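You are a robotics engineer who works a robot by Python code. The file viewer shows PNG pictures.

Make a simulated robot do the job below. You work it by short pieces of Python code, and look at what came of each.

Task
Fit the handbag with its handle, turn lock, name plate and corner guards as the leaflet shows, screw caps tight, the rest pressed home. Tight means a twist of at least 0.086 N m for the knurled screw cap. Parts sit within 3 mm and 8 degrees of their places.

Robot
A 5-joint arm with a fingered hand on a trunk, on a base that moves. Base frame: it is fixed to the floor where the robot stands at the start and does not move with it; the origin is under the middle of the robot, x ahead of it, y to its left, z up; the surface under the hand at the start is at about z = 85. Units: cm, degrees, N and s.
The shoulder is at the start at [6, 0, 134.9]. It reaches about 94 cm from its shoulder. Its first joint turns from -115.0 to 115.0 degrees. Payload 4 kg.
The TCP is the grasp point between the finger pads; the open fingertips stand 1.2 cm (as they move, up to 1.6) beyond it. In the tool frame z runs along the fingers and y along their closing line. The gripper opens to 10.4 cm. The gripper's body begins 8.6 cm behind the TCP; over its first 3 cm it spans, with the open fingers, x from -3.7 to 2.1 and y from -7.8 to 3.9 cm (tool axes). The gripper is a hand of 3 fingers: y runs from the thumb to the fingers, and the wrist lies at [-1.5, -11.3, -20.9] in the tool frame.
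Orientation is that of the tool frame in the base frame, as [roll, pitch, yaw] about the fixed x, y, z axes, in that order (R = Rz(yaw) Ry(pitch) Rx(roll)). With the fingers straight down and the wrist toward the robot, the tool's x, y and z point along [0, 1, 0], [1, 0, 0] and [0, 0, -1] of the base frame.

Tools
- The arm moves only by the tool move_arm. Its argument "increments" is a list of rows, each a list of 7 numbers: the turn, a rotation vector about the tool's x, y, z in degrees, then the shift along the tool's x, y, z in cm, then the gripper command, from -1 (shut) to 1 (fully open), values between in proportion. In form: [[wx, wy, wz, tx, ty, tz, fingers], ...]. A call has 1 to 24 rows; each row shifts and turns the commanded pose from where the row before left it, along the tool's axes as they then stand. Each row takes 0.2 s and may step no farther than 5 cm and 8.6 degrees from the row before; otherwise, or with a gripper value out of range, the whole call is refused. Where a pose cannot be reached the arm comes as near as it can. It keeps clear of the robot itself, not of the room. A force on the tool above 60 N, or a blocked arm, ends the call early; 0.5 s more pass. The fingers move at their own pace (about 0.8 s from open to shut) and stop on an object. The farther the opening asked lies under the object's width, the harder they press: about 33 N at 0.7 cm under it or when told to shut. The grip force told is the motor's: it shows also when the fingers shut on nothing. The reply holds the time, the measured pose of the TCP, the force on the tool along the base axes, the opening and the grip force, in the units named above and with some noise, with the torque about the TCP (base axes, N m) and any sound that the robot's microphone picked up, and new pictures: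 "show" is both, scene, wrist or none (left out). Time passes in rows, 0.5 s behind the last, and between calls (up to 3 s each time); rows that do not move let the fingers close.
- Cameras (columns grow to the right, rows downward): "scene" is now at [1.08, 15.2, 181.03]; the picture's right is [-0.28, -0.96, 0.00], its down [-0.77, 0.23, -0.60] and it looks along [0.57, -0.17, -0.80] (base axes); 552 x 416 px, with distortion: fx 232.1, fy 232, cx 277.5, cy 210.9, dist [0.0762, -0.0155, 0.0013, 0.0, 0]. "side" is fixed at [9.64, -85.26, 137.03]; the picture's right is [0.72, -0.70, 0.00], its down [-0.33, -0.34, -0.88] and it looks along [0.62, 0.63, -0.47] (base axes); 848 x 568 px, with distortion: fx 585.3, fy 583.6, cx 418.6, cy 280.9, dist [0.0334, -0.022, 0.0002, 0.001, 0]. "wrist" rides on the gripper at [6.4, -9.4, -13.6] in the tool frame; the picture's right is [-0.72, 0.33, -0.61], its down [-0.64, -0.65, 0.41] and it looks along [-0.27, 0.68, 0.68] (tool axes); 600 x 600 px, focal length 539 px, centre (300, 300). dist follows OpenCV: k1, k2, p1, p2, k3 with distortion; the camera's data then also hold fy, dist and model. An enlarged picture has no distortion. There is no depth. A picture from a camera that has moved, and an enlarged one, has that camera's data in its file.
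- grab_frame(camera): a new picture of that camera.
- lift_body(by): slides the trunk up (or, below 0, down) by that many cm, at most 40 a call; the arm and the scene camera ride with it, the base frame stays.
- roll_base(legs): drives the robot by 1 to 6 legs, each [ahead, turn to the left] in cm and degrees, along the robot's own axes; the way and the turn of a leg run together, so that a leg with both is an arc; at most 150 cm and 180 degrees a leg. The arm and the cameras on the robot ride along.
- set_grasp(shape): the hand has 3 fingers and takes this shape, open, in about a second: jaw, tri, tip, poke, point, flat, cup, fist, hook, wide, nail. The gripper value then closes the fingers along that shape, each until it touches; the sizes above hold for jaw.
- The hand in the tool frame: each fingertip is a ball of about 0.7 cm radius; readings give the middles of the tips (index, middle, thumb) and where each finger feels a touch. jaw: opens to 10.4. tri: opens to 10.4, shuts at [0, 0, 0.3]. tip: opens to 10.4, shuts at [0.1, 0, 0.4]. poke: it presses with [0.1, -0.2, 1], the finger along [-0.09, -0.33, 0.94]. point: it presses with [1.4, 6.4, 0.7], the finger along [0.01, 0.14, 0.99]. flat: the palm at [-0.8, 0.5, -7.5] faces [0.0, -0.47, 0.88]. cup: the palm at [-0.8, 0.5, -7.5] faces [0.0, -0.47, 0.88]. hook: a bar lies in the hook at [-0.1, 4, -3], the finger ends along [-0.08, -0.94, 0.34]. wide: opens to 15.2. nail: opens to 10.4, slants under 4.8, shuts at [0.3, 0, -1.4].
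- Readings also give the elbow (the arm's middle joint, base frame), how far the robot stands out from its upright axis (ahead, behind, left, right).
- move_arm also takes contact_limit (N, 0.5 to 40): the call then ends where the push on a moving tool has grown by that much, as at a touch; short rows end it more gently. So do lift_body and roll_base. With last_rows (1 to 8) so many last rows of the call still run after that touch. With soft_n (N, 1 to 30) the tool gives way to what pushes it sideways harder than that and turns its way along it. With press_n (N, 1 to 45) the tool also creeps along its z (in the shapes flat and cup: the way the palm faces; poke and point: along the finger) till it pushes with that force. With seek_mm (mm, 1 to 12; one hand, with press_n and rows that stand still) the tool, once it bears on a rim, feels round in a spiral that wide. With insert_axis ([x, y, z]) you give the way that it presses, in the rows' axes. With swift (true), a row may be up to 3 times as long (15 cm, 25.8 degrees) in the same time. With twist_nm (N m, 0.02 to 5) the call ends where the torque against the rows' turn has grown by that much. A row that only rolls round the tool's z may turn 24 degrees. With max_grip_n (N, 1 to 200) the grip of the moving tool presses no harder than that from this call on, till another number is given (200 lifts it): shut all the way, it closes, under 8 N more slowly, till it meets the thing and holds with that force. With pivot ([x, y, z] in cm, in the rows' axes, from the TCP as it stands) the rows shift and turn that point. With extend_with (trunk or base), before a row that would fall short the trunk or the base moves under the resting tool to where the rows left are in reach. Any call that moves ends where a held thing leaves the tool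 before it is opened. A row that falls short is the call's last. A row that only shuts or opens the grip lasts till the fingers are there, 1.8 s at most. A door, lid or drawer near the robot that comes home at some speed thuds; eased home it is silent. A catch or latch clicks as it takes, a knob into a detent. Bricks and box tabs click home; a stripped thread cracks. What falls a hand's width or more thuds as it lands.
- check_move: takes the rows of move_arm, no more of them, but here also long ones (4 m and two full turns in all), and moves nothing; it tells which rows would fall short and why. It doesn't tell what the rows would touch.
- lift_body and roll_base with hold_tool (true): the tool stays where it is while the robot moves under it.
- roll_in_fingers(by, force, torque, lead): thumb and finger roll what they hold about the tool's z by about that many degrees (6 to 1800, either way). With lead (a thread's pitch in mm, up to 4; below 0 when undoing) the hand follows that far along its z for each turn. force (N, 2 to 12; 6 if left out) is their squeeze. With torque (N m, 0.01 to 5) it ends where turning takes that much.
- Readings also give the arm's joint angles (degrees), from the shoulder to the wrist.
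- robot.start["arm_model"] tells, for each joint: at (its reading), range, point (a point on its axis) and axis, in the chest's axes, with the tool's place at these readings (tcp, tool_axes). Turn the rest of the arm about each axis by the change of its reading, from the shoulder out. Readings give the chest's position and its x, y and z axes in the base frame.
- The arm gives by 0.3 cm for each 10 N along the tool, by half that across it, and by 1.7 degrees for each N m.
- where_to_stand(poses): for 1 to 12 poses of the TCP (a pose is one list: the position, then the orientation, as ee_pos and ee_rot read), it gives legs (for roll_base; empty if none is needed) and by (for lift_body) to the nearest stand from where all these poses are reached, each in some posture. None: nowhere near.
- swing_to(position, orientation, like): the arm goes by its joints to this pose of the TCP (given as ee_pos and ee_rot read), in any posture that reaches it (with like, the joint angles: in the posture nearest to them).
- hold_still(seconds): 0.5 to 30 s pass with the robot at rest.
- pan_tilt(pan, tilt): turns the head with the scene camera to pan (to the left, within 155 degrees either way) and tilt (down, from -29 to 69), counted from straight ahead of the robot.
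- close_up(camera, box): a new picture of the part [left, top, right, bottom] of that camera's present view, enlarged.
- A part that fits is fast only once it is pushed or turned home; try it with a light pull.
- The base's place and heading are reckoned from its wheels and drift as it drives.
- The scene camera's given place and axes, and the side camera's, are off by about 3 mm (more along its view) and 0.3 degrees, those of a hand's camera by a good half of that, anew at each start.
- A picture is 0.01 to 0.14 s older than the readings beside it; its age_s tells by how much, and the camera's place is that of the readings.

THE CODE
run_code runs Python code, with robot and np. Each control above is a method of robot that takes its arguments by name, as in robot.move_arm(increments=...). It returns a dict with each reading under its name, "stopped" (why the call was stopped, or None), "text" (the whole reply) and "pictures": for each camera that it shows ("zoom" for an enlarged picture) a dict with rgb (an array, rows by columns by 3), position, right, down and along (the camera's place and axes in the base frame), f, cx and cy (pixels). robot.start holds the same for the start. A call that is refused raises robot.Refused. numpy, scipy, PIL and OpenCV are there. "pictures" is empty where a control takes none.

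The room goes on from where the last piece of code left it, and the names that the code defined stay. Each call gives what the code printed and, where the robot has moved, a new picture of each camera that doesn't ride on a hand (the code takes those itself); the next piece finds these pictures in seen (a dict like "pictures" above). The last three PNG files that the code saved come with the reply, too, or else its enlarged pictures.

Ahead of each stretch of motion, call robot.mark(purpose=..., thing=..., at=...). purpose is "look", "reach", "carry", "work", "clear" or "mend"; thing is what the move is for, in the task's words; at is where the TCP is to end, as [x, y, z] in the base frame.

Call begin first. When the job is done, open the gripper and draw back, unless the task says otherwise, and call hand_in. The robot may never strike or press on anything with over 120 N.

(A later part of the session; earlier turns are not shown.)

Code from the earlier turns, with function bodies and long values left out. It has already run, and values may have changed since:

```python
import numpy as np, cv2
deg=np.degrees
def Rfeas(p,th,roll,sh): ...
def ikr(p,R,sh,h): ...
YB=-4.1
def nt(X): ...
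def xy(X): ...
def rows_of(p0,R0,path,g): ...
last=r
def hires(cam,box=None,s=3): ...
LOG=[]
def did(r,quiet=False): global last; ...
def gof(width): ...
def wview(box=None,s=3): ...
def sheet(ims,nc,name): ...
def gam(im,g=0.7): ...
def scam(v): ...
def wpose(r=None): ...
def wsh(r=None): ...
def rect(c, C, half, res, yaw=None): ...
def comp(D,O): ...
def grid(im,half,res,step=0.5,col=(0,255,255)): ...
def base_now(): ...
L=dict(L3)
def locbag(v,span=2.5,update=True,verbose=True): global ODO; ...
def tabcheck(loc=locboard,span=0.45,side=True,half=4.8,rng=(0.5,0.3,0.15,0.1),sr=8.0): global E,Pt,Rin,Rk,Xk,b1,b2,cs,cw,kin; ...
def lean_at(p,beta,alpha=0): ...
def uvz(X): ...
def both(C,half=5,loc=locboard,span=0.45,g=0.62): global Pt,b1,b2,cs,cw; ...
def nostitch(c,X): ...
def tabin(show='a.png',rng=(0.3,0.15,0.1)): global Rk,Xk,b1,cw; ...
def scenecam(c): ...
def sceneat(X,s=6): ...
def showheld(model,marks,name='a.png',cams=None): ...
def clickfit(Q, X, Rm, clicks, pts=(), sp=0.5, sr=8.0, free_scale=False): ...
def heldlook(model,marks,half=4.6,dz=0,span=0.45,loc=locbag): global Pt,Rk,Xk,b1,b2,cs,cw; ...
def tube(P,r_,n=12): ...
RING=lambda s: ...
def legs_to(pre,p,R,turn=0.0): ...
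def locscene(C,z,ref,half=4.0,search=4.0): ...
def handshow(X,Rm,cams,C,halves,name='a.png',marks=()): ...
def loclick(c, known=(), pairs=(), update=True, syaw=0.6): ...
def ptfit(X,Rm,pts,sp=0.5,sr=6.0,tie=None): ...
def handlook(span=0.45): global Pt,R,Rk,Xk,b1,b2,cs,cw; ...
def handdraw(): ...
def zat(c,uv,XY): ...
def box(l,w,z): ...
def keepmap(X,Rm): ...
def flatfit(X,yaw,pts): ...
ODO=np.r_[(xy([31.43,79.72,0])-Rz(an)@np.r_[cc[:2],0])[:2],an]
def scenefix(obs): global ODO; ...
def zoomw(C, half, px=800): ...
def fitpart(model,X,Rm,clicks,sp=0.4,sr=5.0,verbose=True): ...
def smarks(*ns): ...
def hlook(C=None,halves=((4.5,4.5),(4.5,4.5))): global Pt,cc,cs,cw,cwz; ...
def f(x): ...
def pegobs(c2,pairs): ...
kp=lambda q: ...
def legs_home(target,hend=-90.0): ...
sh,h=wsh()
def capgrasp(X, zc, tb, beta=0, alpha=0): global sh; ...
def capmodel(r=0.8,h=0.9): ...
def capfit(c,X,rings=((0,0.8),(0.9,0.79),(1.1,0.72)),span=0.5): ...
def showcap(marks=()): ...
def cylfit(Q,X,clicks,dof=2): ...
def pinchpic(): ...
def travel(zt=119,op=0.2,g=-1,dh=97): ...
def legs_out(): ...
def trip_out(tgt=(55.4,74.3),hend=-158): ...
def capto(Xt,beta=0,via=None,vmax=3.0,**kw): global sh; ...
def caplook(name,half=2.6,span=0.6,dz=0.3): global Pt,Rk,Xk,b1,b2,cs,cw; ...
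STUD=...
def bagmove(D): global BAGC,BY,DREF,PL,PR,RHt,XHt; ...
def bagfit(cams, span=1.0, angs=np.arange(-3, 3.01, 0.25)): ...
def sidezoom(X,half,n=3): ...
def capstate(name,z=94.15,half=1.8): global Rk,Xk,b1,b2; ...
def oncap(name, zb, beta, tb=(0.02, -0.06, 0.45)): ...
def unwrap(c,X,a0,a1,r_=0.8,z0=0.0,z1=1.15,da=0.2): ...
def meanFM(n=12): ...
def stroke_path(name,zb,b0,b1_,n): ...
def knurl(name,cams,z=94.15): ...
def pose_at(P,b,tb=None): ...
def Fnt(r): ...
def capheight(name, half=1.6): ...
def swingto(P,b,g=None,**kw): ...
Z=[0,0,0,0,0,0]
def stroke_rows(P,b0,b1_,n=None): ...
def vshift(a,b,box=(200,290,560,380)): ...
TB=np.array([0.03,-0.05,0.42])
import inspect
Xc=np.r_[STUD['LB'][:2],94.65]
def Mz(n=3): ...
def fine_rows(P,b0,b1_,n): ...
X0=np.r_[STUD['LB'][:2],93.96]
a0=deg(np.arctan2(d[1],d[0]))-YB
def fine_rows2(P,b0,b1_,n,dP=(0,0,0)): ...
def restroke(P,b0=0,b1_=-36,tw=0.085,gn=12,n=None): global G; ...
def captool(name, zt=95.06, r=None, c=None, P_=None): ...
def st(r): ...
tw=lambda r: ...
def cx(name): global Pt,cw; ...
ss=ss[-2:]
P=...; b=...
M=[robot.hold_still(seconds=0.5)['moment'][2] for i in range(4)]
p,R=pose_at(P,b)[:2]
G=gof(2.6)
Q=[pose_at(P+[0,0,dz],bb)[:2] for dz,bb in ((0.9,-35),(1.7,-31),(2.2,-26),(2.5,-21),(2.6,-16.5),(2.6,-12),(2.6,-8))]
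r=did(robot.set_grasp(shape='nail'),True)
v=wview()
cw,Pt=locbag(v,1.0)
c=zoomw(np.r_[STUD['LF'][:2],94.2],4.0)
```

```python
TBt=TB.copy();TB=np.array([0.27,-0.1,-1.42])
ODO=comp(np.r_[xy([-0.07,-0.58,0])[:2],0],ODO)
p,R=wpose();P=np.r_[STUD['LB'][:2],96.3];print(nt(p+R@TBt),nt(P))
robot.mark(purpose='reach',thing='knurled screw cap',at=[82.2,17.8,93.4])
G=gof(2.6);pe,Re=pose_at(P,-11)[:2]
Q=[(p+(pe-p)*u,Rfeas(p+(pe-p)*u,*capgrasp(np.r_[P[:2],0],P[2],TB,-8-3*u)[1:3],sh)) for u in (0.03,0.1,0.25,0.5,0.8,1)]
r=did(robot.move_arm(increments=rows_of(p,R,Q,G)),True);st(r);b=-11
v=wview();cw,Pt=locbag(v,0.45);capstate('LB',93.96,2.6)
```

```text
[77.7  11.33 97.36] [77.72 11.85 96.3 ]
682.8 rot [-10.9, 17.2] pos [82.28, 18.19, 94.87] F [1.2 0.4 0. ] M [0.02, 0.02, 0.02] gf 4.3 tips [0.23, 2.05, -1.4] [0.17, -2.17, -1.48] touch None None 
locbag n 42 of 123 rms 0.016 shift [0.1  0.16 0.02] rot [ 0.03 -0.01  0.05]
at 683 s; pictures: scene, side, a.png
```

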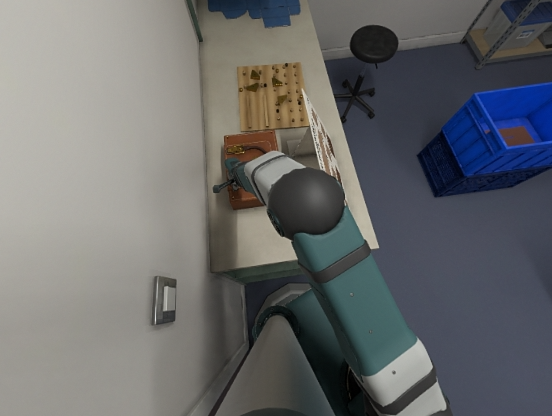

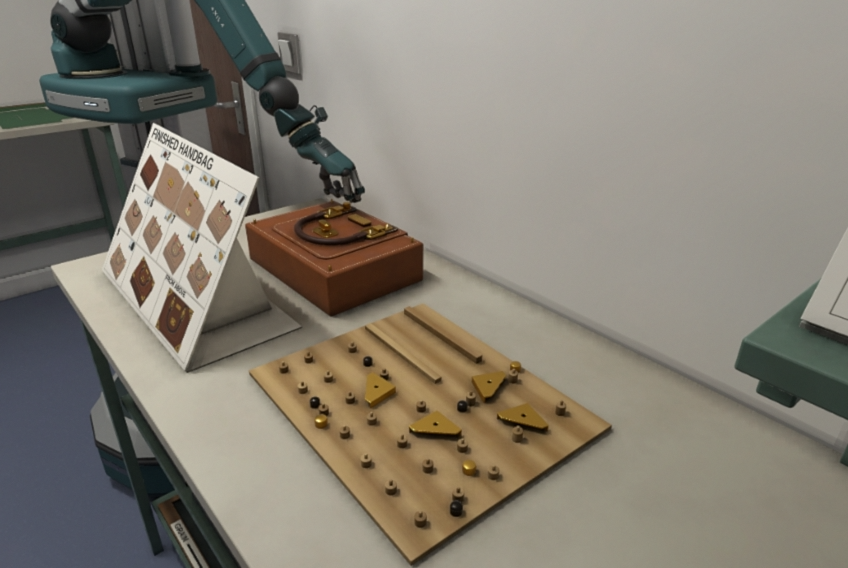

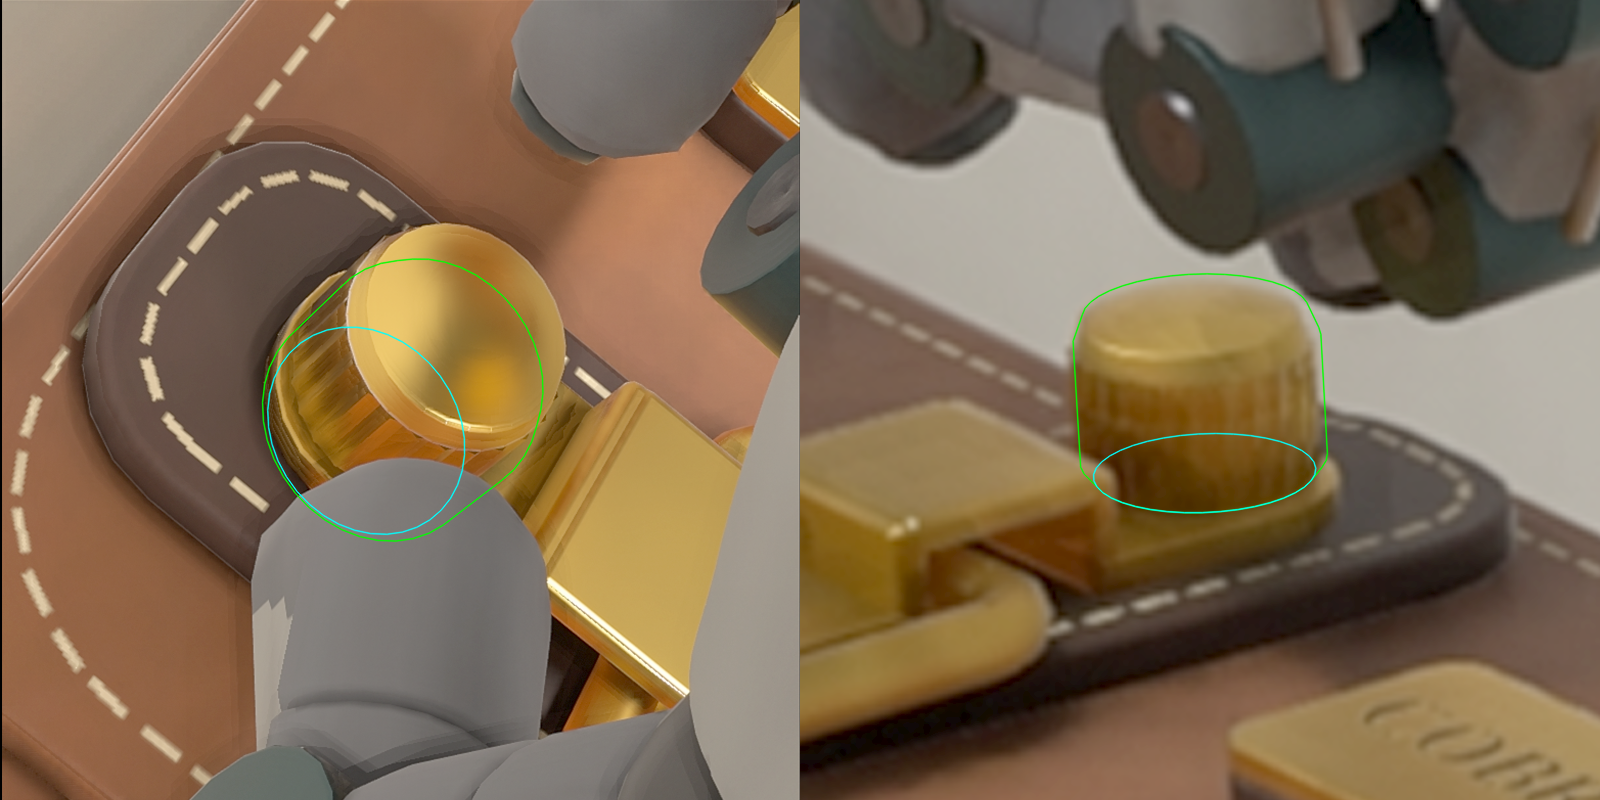

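```python
cw,Pt=locbag(v,1.2);capstate('LB',93.96,2.6)
def captool(name,zt=95.06,r=None,c=None,P_=None):
    c=c or cw;p,R=wpose(r);P_=Pt if P_ is None else P_
    X=np.r_[STUD[name][:2],zt];C=R.T@(c['position']-P_);d=R.T@(X-c['position'])
    s=(zt-p[2]-(R@C)[2])/(R@d)[2];x=C+s*d;up=R.T@[0,0,1.0];x=x+up*(TB[2]-x[2])/up[2];return x.round(3),round(float((p+R@x)[2]),2)
print(captool('LB'),nt(Pt+wpose()[1]@TB))
```

```text
locbag n 63 of 126 rms 0.011 shift [-0.01  0.4   0.02] rot [ 0.06 -0.01  0.02]
(array([ 0.22,  0.39, -1.42]), 96.37) [77.69 12.35 96.4 ]
at 683 s; pictures: a.png
```

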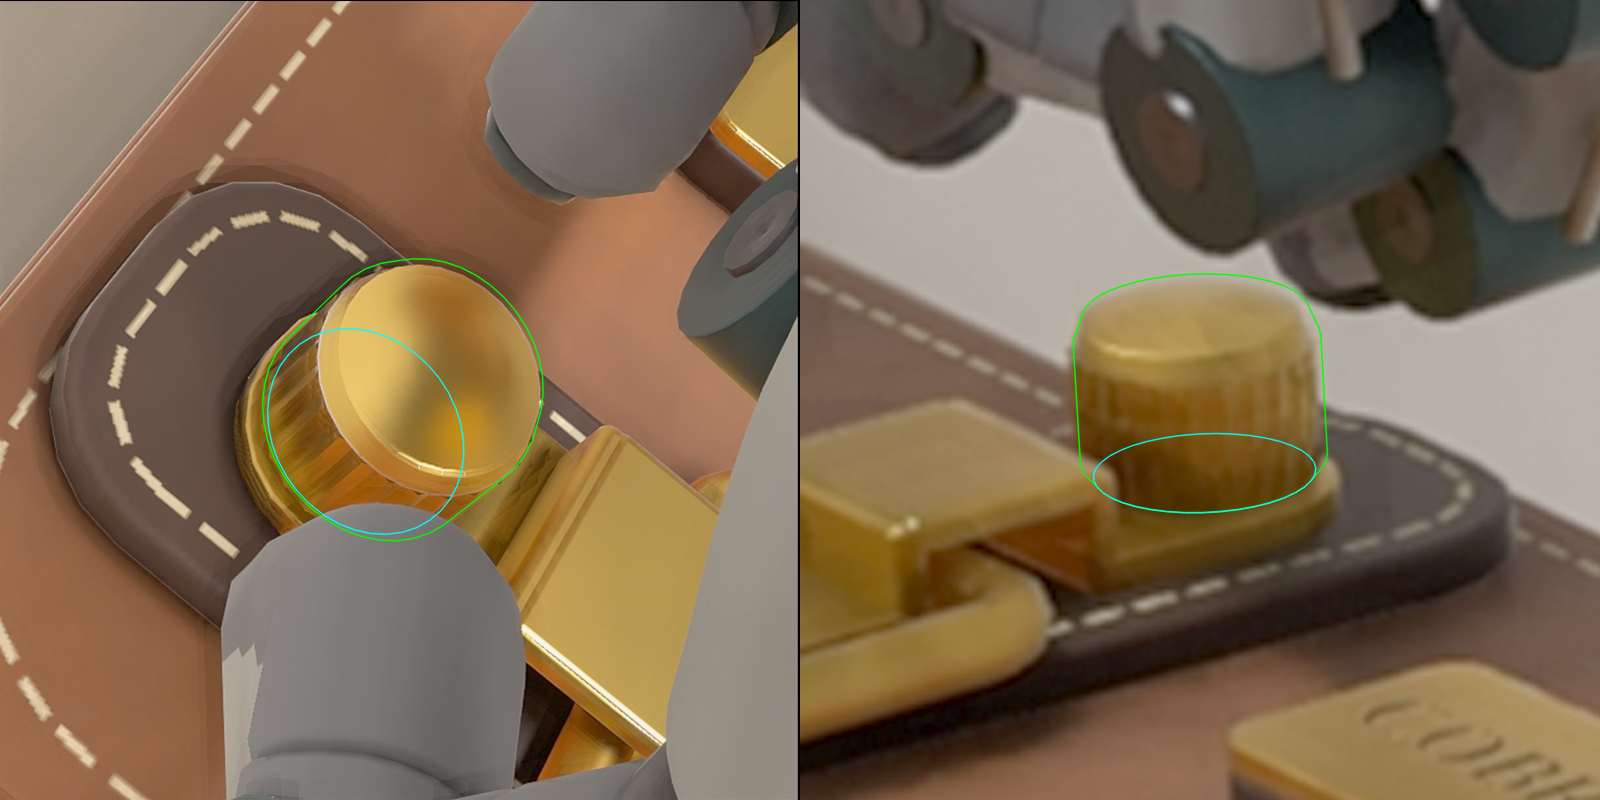

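```python
def goP(Pn,bn,g,us=(1,),**kw):
    # from the commanded pinch point P and lean b to Pn, bn
    global P,b,G
    q=pose_at(P,b)[:2];Q=[pose_at(P+(Pn-P)*np.array([min(1,2*u)]*2+[u]),b+(bn-b)*u)[:2] for u in us]
    r=did(robot.move_arm(increments=rows_of(*q,Q,g),**kw),True);st(r);G=float(np.ravel(g)[-1]);P,b=Pn,bn
    if r['stopped']: p,R=wpose();P=p+R@TB;b=-deg(np.arcsin(R[2,0]))
    return r
P=wpose()[0]+wpose()[1]@TB;R=wpose()[1];Pn=P+(R@[-0.04,0.49,0])*[1,1,0];Pn[2]=94.8
r=goP(Pn,-11,G,(0.12,0.3,0.5,0.68,0.82,0.92,1),contact_limit=1.5)
v=wview();cw,Pt=locbag(v,1.2);print(captool('LB'),nt(Pt+wpose()[1]@TB));capstate('LB',93.96,2.6)
```

```text
684.6 rot [-10.7, 17.0] pos [82.49, 17.74, 93.2] F [ 0.4  0.3 -0.4] M [-0.02, 0.01, 0.03] gf 0.1 tips [0.23, 2.05, -1.4] [0.27, -2.12, -1.51] touch None None 
locbag n 60 of 123 rms 0.009 shift [-0.05 -0.    0.04] rot [ 0.03 -0.01  0.09]
(array([ 0.29, -0.15, -1.42]), 94.7) [77.71 11.82 94.73]
at 685 s; pictures: scene, side, a.png
```

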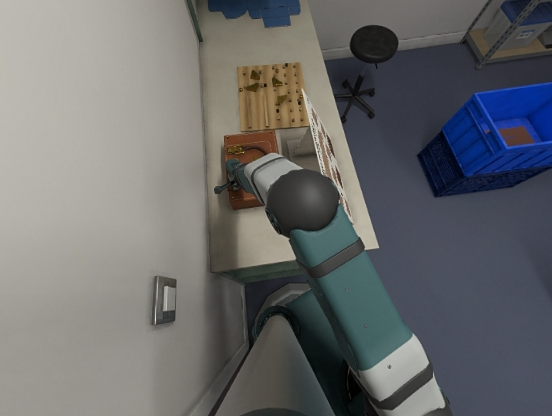

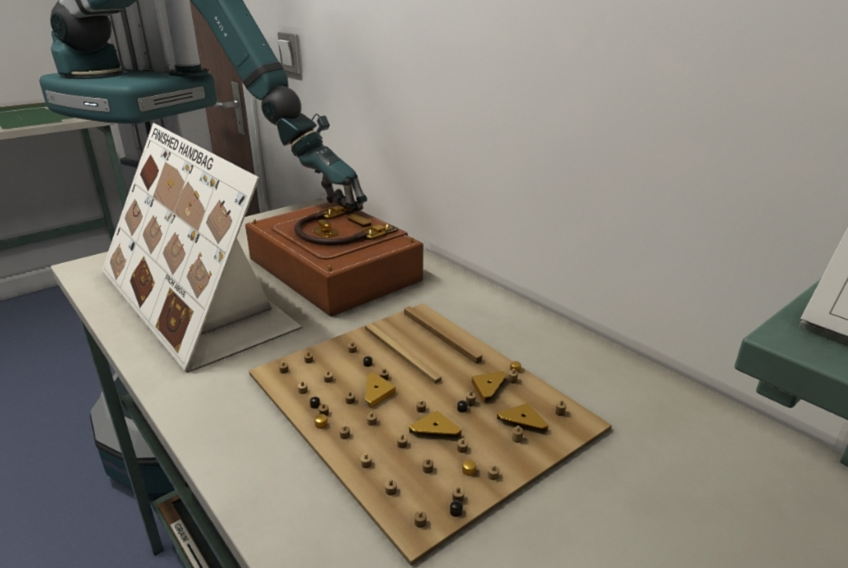

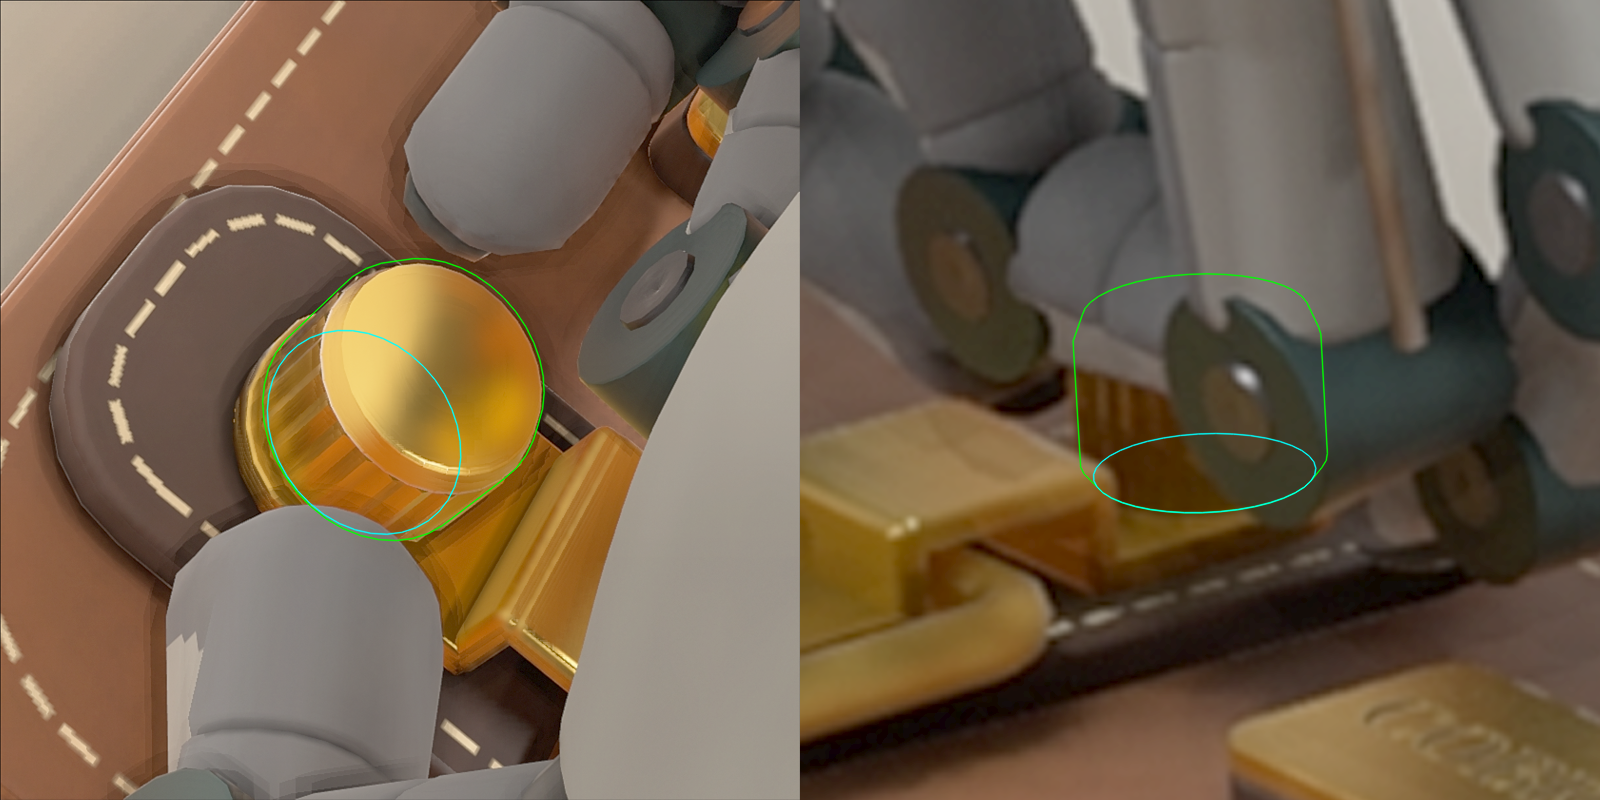

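```python
robot.mark(purpose='work',thing='knurled screw cap',at=[float(x) for x in last['ee_pos']])
r=goP(P+[0,0,0.08],-11,G);r=did(robot.move_arm(increments=[Z+[-1]],max_grip_n=6),True);G=-1;st(r)
def cx(name):
    global cw,Pt
    v=wview();cw,Pt=locbag(v,1.0,verbose=False);return captool(name)[0]
print(cx('LB'));ww=[zoomw(Xc,1.6)]
r=did(robot.move_arm(increments=[Z+[-1]],max_grip_n=15),True);st(r)
for i,b2_ in enumerate((-15.5,-20,-24.5)):
    c=cx('LB');print('   cap in tool',c);R=wpose()[1];ex=R[:,0]*[1,1,0];dP=ex*np.clip(0.6*(c[0]-0.27),-0.08,0.08)+xy([-0.04,0,0])*(i<2)
    r=goP(P+dP,b2_,-1,(0.33,0.67,1),twist_nm=0.09);cx('LB');ww.append(zoomw(Xc,1.6))
    if r['stopped'] or tw(r)<2.1 or abs(Fnt(r)[0])>4.5 or r['moment'][2]>0.125: break
M=[robot.hold_still(seconds=0.5)['moment'][2] for i in range(3)];print(cx('LB'),M)
sheet([gam(unwrap(c,X0,-10,150),0.55) for c in ww],1,'b.png');sheet([gam(c['rgb'],0.6) for c in (ww[0],ww[-1])],2,'a.png')
```

```text
685.1 rot [-10.9, 17.0] pos [82.52, 17.79, 93.24] F [-0.7  0.3 -0.9] M [0.02, 0.02, 0.02] gf 0.2 tips [0.23, 2.05, -1.4] [0.27, -2.12, -1.51] touch None None 
686.8 rot [-10.8, 17.1] pos [82.37, 17.84, 93.47] F [ 0.3 -0.6 -0.1] M [0.02, 0.03, -0.02] gf 6.0 tips [0.32, 1.17, -1.36] [0.35, -1.42, -1.52] touch [[0.29, 0.74, -1.15], None, [0.13, -0.85, -1.39]] None 
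[ 0.31 -0.07 -1.42]
687.5 rot [-10.8, 17.1] pos [82.38, 17.83, 93.5] F [-0.1 -1.1  1.4] M [0.05, 0.04, -0.04] gf 15.2 tips [0.3, 1.17, -1.27] [0.27, -1.43, -1.55] touch [[0.31, 0.82, -0.93], None, [-0.03, -0.81, -1.1]] None 
   cap in tool [ 0.32 -0.08 -1.42]
688.5 rot [-15.1, 11.7] pos [82.47, 17.87, 93.46] F [-2.7  0.1  3.9] M [0.04, 0.03, 0.01] gf 15.6 tips [0.3, 1.17, -1.27] [0.04, -1.41, -1.5] touch [[0.19, 0.72, -0.86], None, [-0.16, -0.76, -1.13]] None 
   cap in tool [ 0.31 -0.07 -1.42]
689.4 rot [-19.8, 6.6] pos [82.58, 17.72, 93.49] F [-0.5 -3.1  3.1] M [0.01, 0.04, 0.06] gf 14.6 tips [0.3, 1.17, -1.27] [0.04, -1.41, -1.5] touch [[-0.02, 0.69, -0.94], None, [-0.05, -0.77, -1.0]] None 
   cap in tool [ 0.4  -0.16 -1.42]
690.5 rot [-24.2, 2.2] pos [82.68, 17.91, 93.55] F [-3.8 -1.4  2. ] M [0.01, -0.01, 0.05] gf 15.3 tips [0.3, 1.17, -1.27] [0.04, -1.41, -1.5] touch [[-0.01, 0.7, -0.91], None, [-0.07, -0.72, -1.07]] None 
[ 0.34 -0.06 -1.42] [0.06, 0.06, 0.03]
at 692 s; pictures: scene, side, b.png, a.png
```

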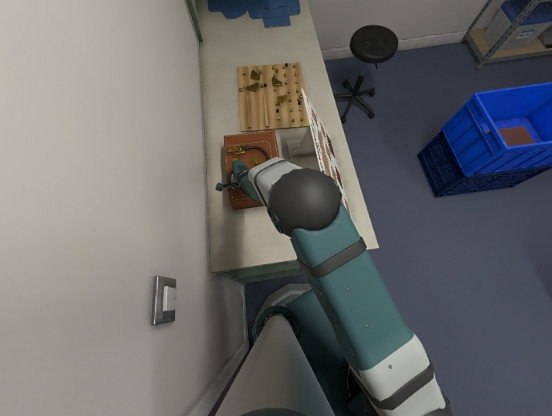

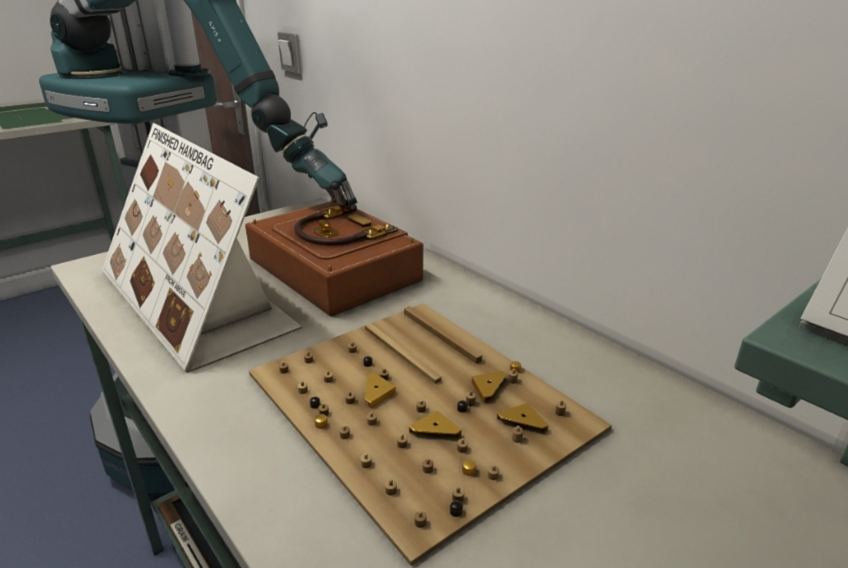

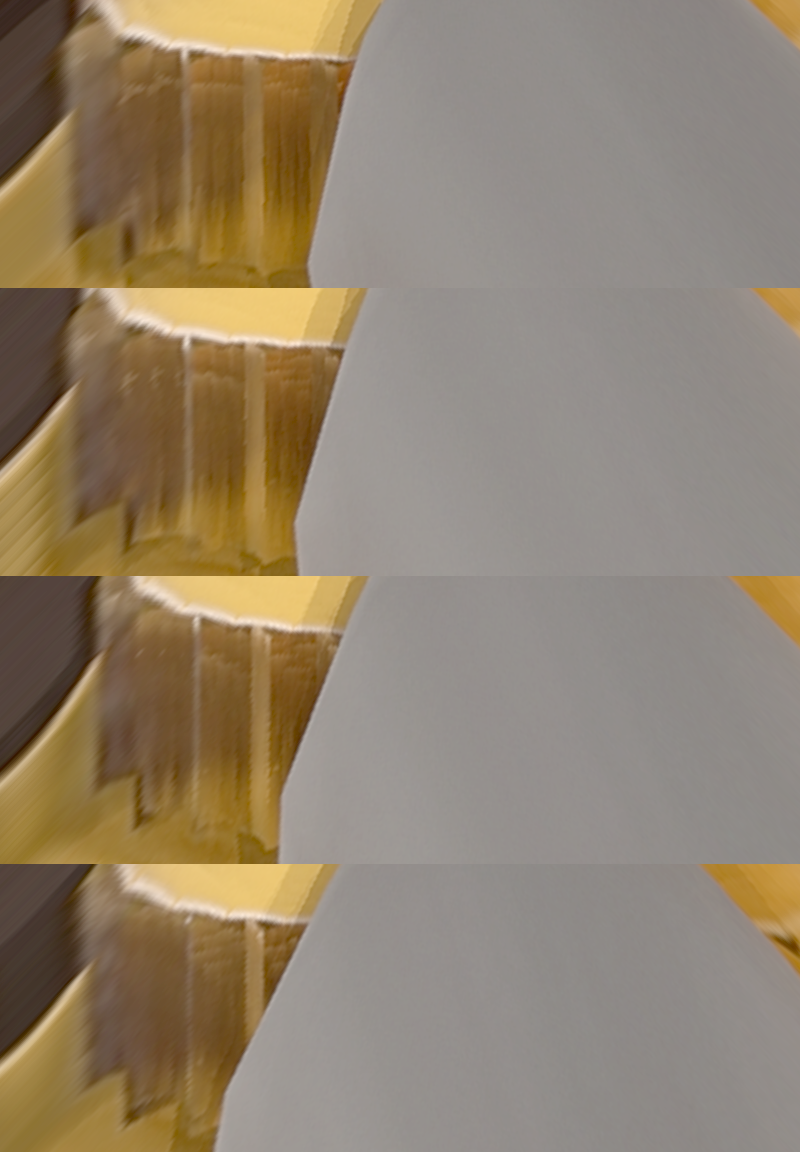

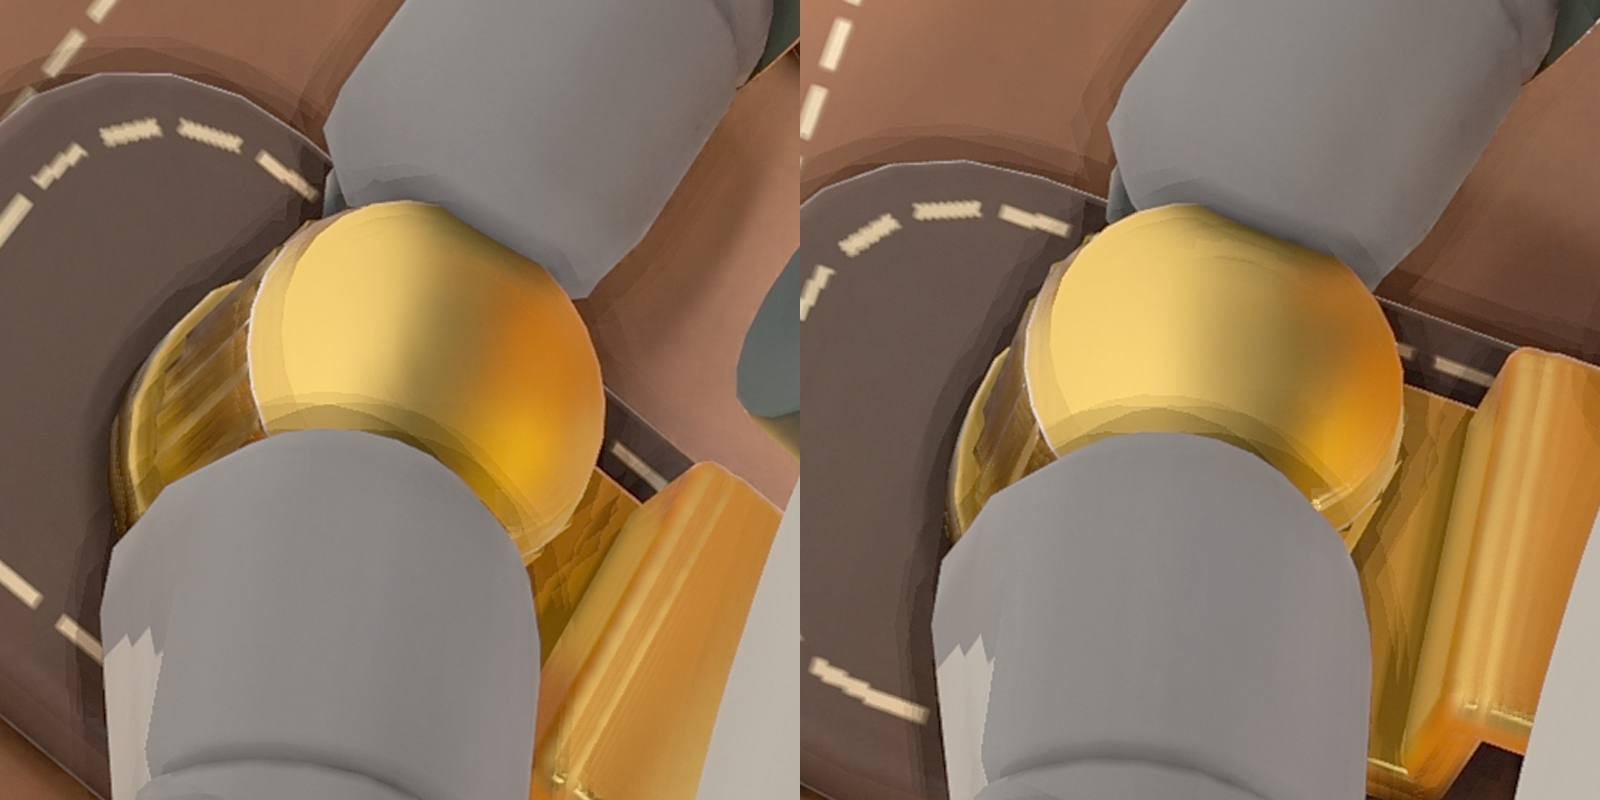

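```python
r=did(robot.move_arm(increments=[Z+[-1]],max_grip_n=25),True);st(r);ww=ww[-1:]
for i,b2_ in enumerate((-29,-33.5)):
    if tw(r)<2.1: break
    c=cx('LB');print('   cap in tool',c);R=wpose()[1];ex=R[:,0]*[1,1,0];dP=ex*np.clip(0.5*(c[0]-0.3),-0.06,0.06)+xy([-0.04,0,0.03])
    r=goP(P+dP,b2_,-1,(0.33,0.67,1),twist_nm=0.08);cx('LB');ww.append(zoomw(Xc,1.6))
    if r['stopped'] or abs(Fnt(r)[0])>5.5 or r['moment'][2]>0.125: break
M=[robot.hold_still(seconds=0.5)['moment'][2] for i in range(3)];print(cx('LB'),M)
sheet([gam(unwrap(c,X0,-10,150),0.55) for c in ww],1,'b.png');sheet([gam(c['rgb'],0.6) for c in (sidezoom(Xc,2.6),ww[-1])],2,'a.png')
```

```text
692.6 rot [-24.2, 2.1] pos [82.68, 17.91, 93.51] F [-5.6 -1.1  2.1] M [-0.02, -0.04, 0.08] gf 25.3 tips [0.3, 1.17, -1.27] [0.08, -1.45, -1.54] touch [[-0.08, 0.73, -0.9], None, [-0.05, -0.84, -0.99]] None 
   cap in tool [ 0.41 -0.03 -1.42]
693.5 rot [-28.7, -1.7] pos [82.91, 17.78, 93.58] F [-8.2 -0.4  1.6] M [0.05, 0.0, 0.1] gf 25.3 tips [0.3, 1.17, -1.27] [-0.05, -1.32, -1.57] touch [[-0.11, 0.71, -0.85], None, [-0.15, -0.84, -0.98]] None 
[ 0.33 -0.12 -1.42] [0.1, 0.13, 0.11]
at 695 s; pictures: scene, side, b.png, a.png
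```

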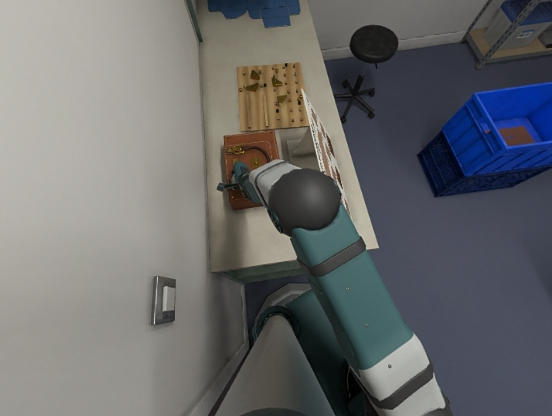

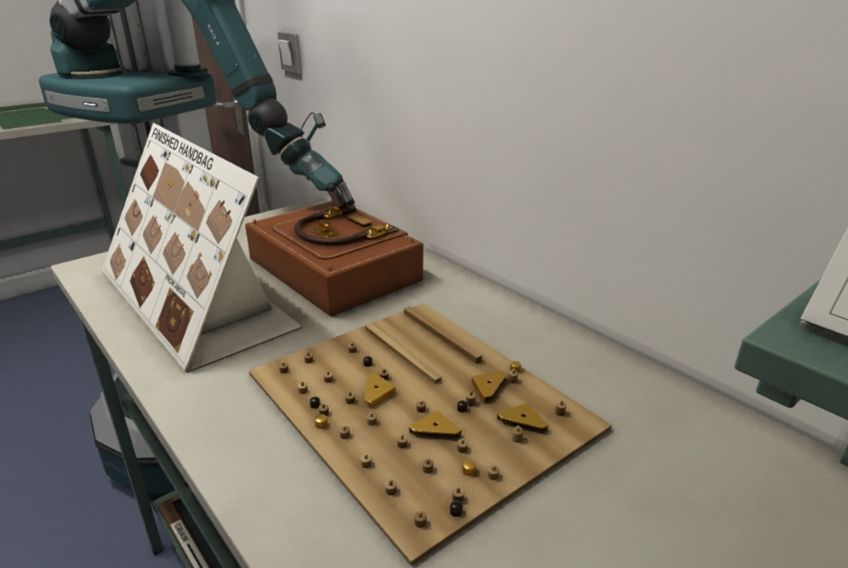

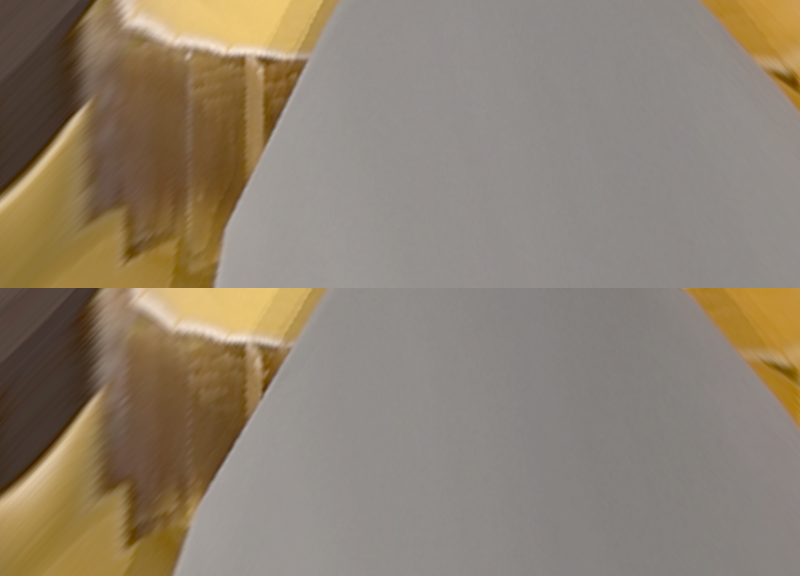

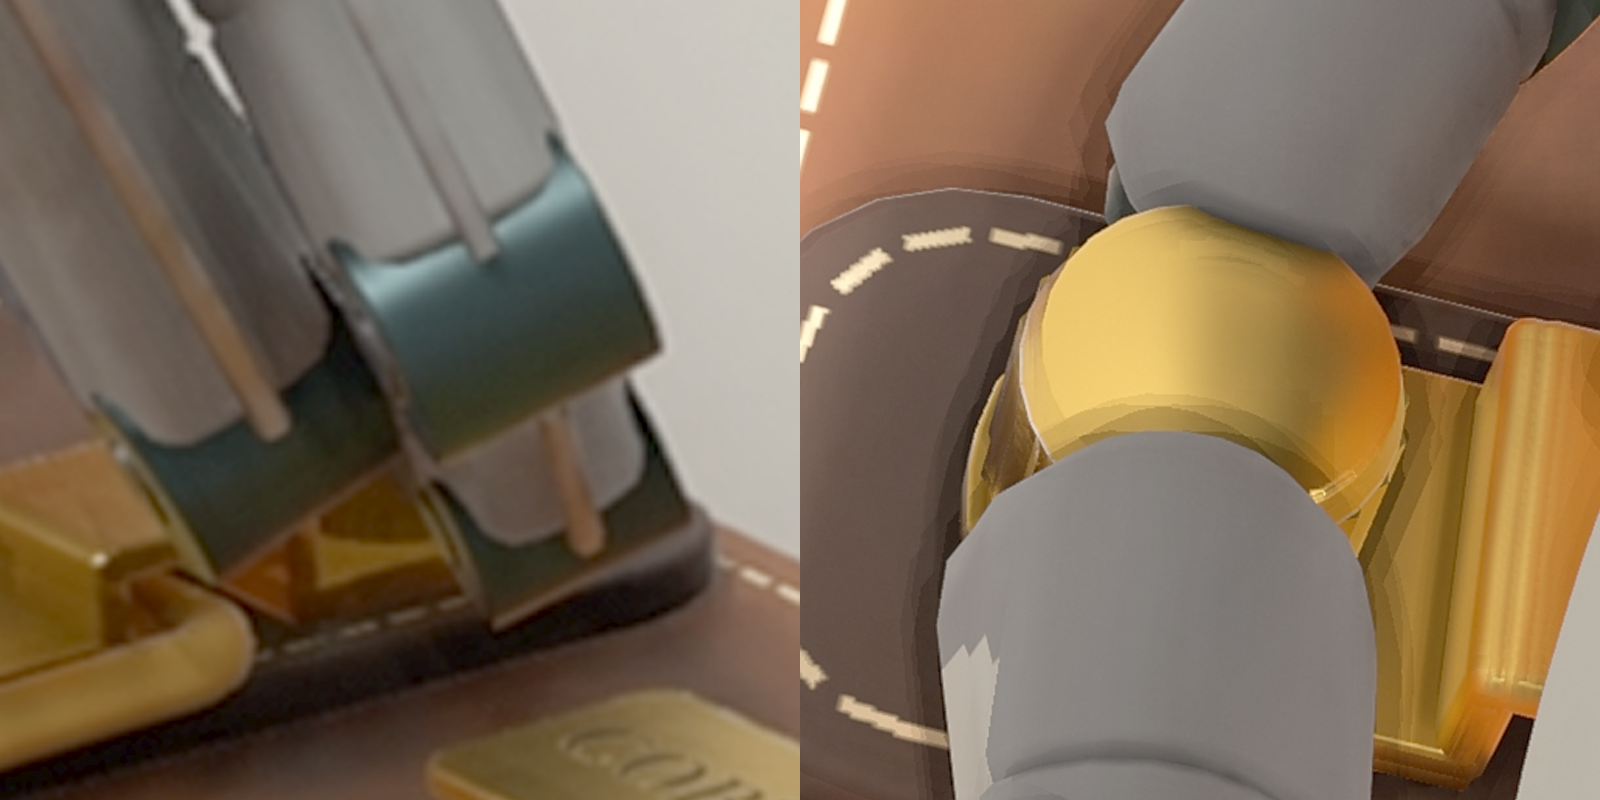

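```python
r=goP(P+xy([-0.13,0,0.02]),-32,-1,(0.25,0.5,0.75,1),twist_nm=0.05,max_grip_n=29)
M=[robot.hold_still(seconds=0.5)['moment'][2] for i in range(3)];print(cx('LB'),M);ww.append(zoomw(Xc,1.6))
sheet([gam(unwrap(c,X0,-10,150),0.55) for c in ww],1,'b.png');sheet([gam(c['rgb'],0.6) for c in (sidezoom(Xc,2.6),ww[-1])],2,'a.png')
D=bagfit([scam(hires('side',[235,185,440,320],6))],0.5,np.arange(-1.5,1.51,0.25))
```

```text
696.3 rot [-31.6, -4.3] pos [82.91, 17.75, 93.59] F [-5.6 -3.4 -0.2] M [-0.04, 0.0, 0.13] gf 29.4 tips [0.3, 1.17, -1.27] [0.22, -1.29, -1.46] touch [[-0.08, 0.74, -0.86], None, [-0.13, -0.85, -1.03]] None 
[ 0.43 -0.07 -1.42] [0.16, 0.17, 0.13]
bagfit n [298] rms 0.007 centre [-0.01 -0.    0.  ] LB [-0.01 -0.   -0.  ] an 0.0
at 698 s; pictures: scene, side, b.png, a.png
```

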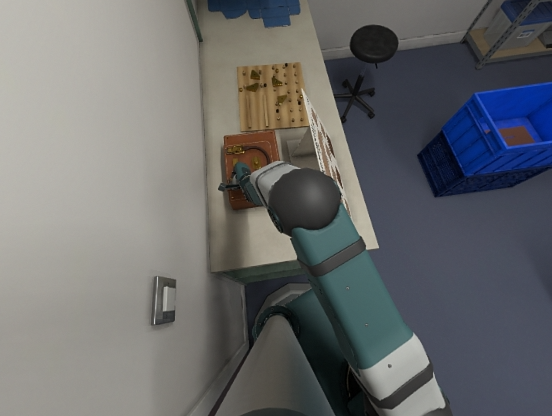

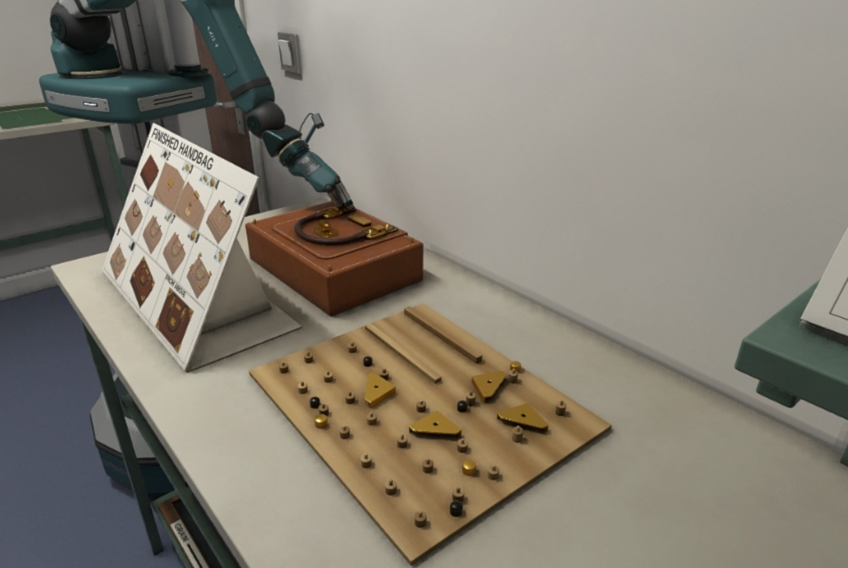

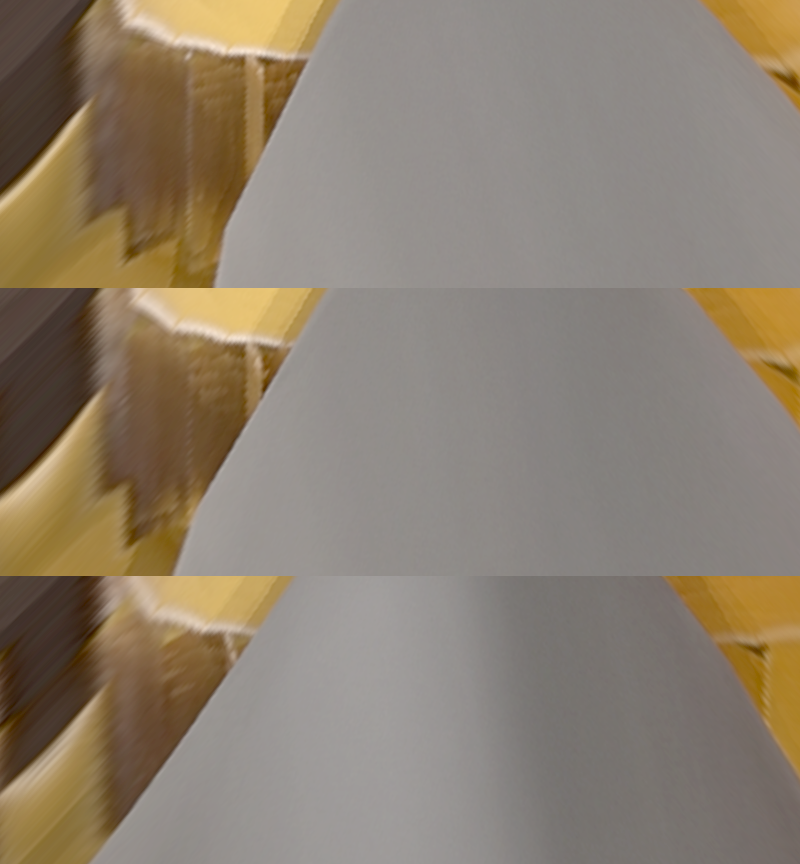

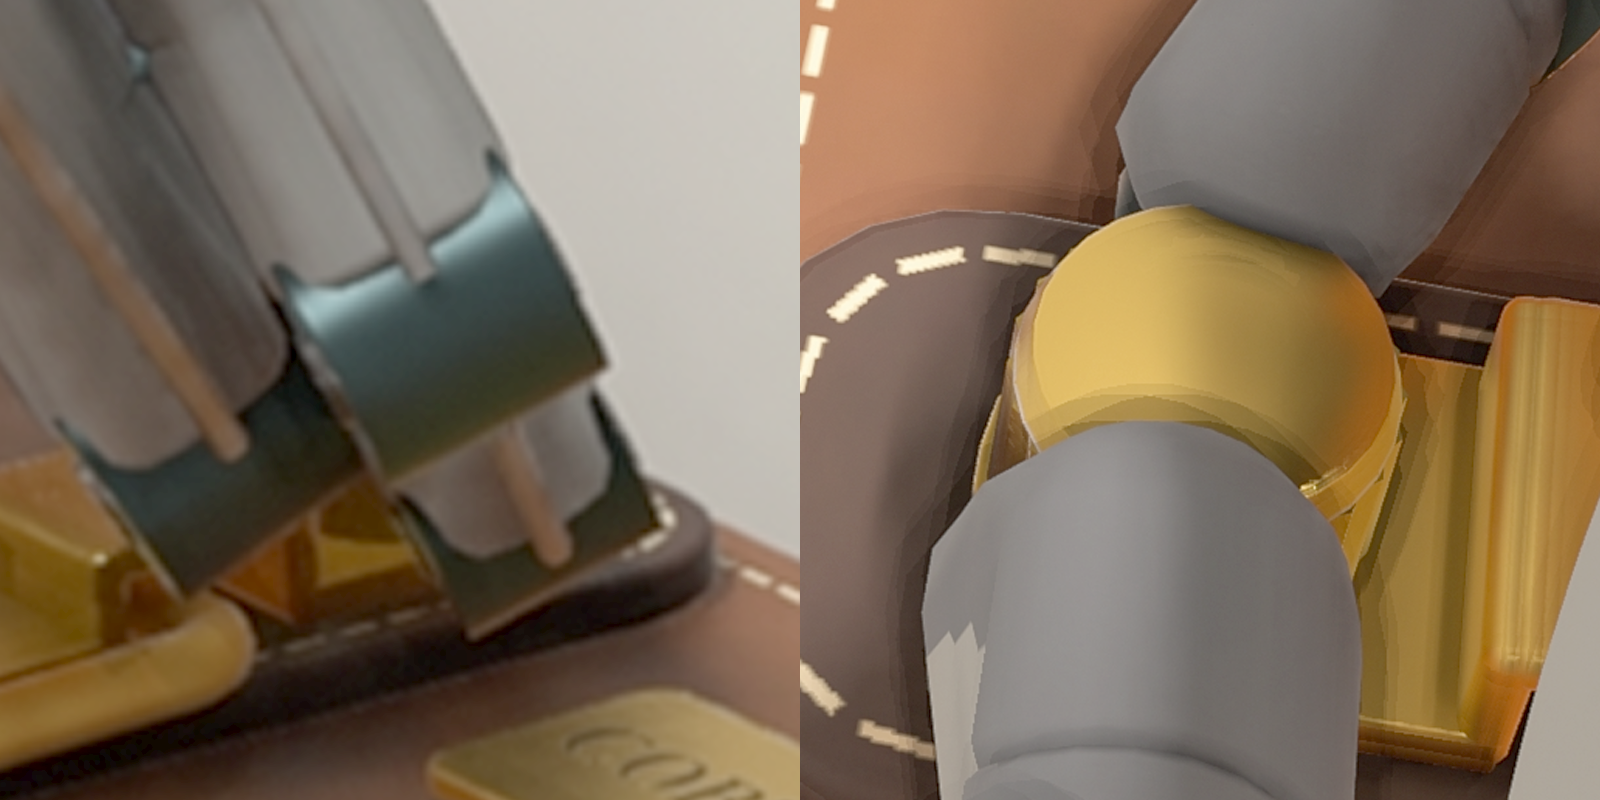

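```python
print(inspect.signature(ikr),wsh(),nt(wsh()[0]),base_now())
sh0,h0=wsh()
def reach(X,zb,b,shx,h,tb=None,alpha=0):
    global sh
    keep=sh;sh=shx;tb=TB if tb is None else tb;p=np.r_[X[:2],zb]
    for i in range(3): R,th,ro,y=lean_at(p,b,alpha);p=np.r_[X[:2],zb]-R@tb
    k=ikr(p,R,shx,h);sh=keep;return k,round(y-YB,1)
print(reach(STUD['LB'],94.85,-31.6,sh0,h0))
for nm in ('LF','RF','RB'):
    for z in (126,116):
        print(nm,z,[(bb,round(float(reach(STUD[nm],95,bb,np.r_[sh0[:2],z],h0)[0]['D']),1),reach(STUD[nm],95,bb,np.r_[sh0[:2],z],h0)[1]) for bb in (8,0,-8,-16,-24,-32)])
print({k:nt(np.array(x)).round(2) for k,x in L.items() if np.shape(x)==(3,)})
```

```text
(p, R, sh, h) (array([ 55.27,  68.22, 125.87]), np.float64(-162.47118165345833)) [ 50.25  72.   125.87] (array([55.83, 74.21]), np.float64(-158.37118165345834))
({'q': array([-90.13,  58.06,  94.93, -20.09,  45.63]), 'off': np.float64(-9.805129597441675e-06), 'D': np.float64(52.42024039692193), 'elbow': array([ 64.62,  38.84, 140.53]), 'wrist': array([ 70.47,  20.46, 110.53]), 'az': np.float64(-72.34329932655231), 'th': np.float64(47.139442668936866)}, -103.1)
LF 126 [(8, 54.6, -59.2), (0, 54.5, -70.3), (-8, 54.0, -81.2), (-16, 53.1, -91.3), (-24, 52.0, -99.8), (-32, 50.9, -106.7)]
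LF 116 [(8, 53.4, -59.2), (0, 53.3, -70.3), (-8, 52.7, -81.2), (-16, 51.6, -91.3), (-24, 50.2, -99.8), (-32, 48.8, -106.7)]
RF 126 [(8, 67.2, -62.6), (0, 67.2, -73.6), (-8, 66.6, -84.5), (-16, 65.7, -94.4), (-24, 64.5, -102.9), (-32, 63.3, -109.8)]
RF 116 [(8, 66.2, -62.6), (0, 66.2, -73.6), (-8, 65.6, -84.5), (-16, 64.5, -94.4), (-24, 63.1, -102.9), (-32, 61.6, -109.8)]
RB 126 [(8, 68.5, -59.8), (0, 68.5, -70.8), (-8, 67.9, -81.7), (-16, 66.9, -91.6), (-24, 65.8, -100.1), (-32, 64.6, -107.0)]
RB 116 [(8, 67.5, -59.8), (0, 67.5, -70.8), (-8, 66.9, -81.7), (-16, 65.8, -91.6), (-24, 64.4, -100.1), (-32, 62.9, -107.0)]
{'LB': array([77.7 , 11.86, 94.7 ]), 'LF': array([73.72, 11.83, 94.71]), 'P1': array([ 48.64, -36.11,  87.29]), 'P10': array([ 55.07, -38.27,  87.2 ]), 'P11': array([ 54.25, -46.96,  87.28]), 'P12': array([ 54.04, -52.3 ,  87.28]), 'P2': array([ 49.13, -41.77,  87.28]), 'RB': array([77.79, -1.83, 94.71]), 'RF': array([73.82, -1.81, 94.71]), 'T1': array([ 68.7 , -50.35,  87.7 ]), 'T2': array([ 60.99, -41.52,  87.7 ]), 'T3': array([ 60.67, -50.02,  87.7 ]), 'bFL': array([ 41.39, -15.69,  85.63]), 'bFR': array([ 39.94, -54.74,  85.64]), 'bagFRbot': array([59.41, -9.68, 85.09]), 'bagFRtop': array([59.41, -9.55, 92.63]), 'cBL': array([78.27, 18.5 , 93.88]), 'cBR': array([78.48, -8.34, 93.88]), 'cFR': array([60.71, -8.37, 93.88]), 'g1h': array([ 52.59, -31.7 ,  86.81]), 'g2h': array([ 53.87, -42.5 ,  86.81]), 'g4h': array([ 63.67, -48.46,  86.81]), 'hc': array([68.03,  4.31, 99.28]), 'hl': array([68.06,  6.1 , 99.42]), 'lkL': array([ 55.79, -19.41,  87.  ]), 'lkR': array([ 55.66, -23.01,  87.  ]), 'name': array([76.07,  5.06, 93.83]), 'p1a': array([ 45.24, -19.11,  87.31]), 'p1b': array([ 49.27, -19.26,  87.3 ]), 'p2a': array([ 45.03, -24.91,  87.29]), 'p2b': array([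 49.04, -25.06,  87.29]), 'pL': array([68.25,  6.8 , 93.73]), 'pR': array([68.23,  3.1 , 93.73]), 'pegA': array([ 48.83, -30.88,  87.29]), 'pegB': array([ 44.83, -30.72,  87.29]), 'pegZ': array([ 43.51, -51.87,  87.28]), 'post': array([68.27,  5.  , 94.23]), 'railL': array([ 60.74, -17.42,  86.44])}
at 698 s; pictures: none, as the robot has not moved
```

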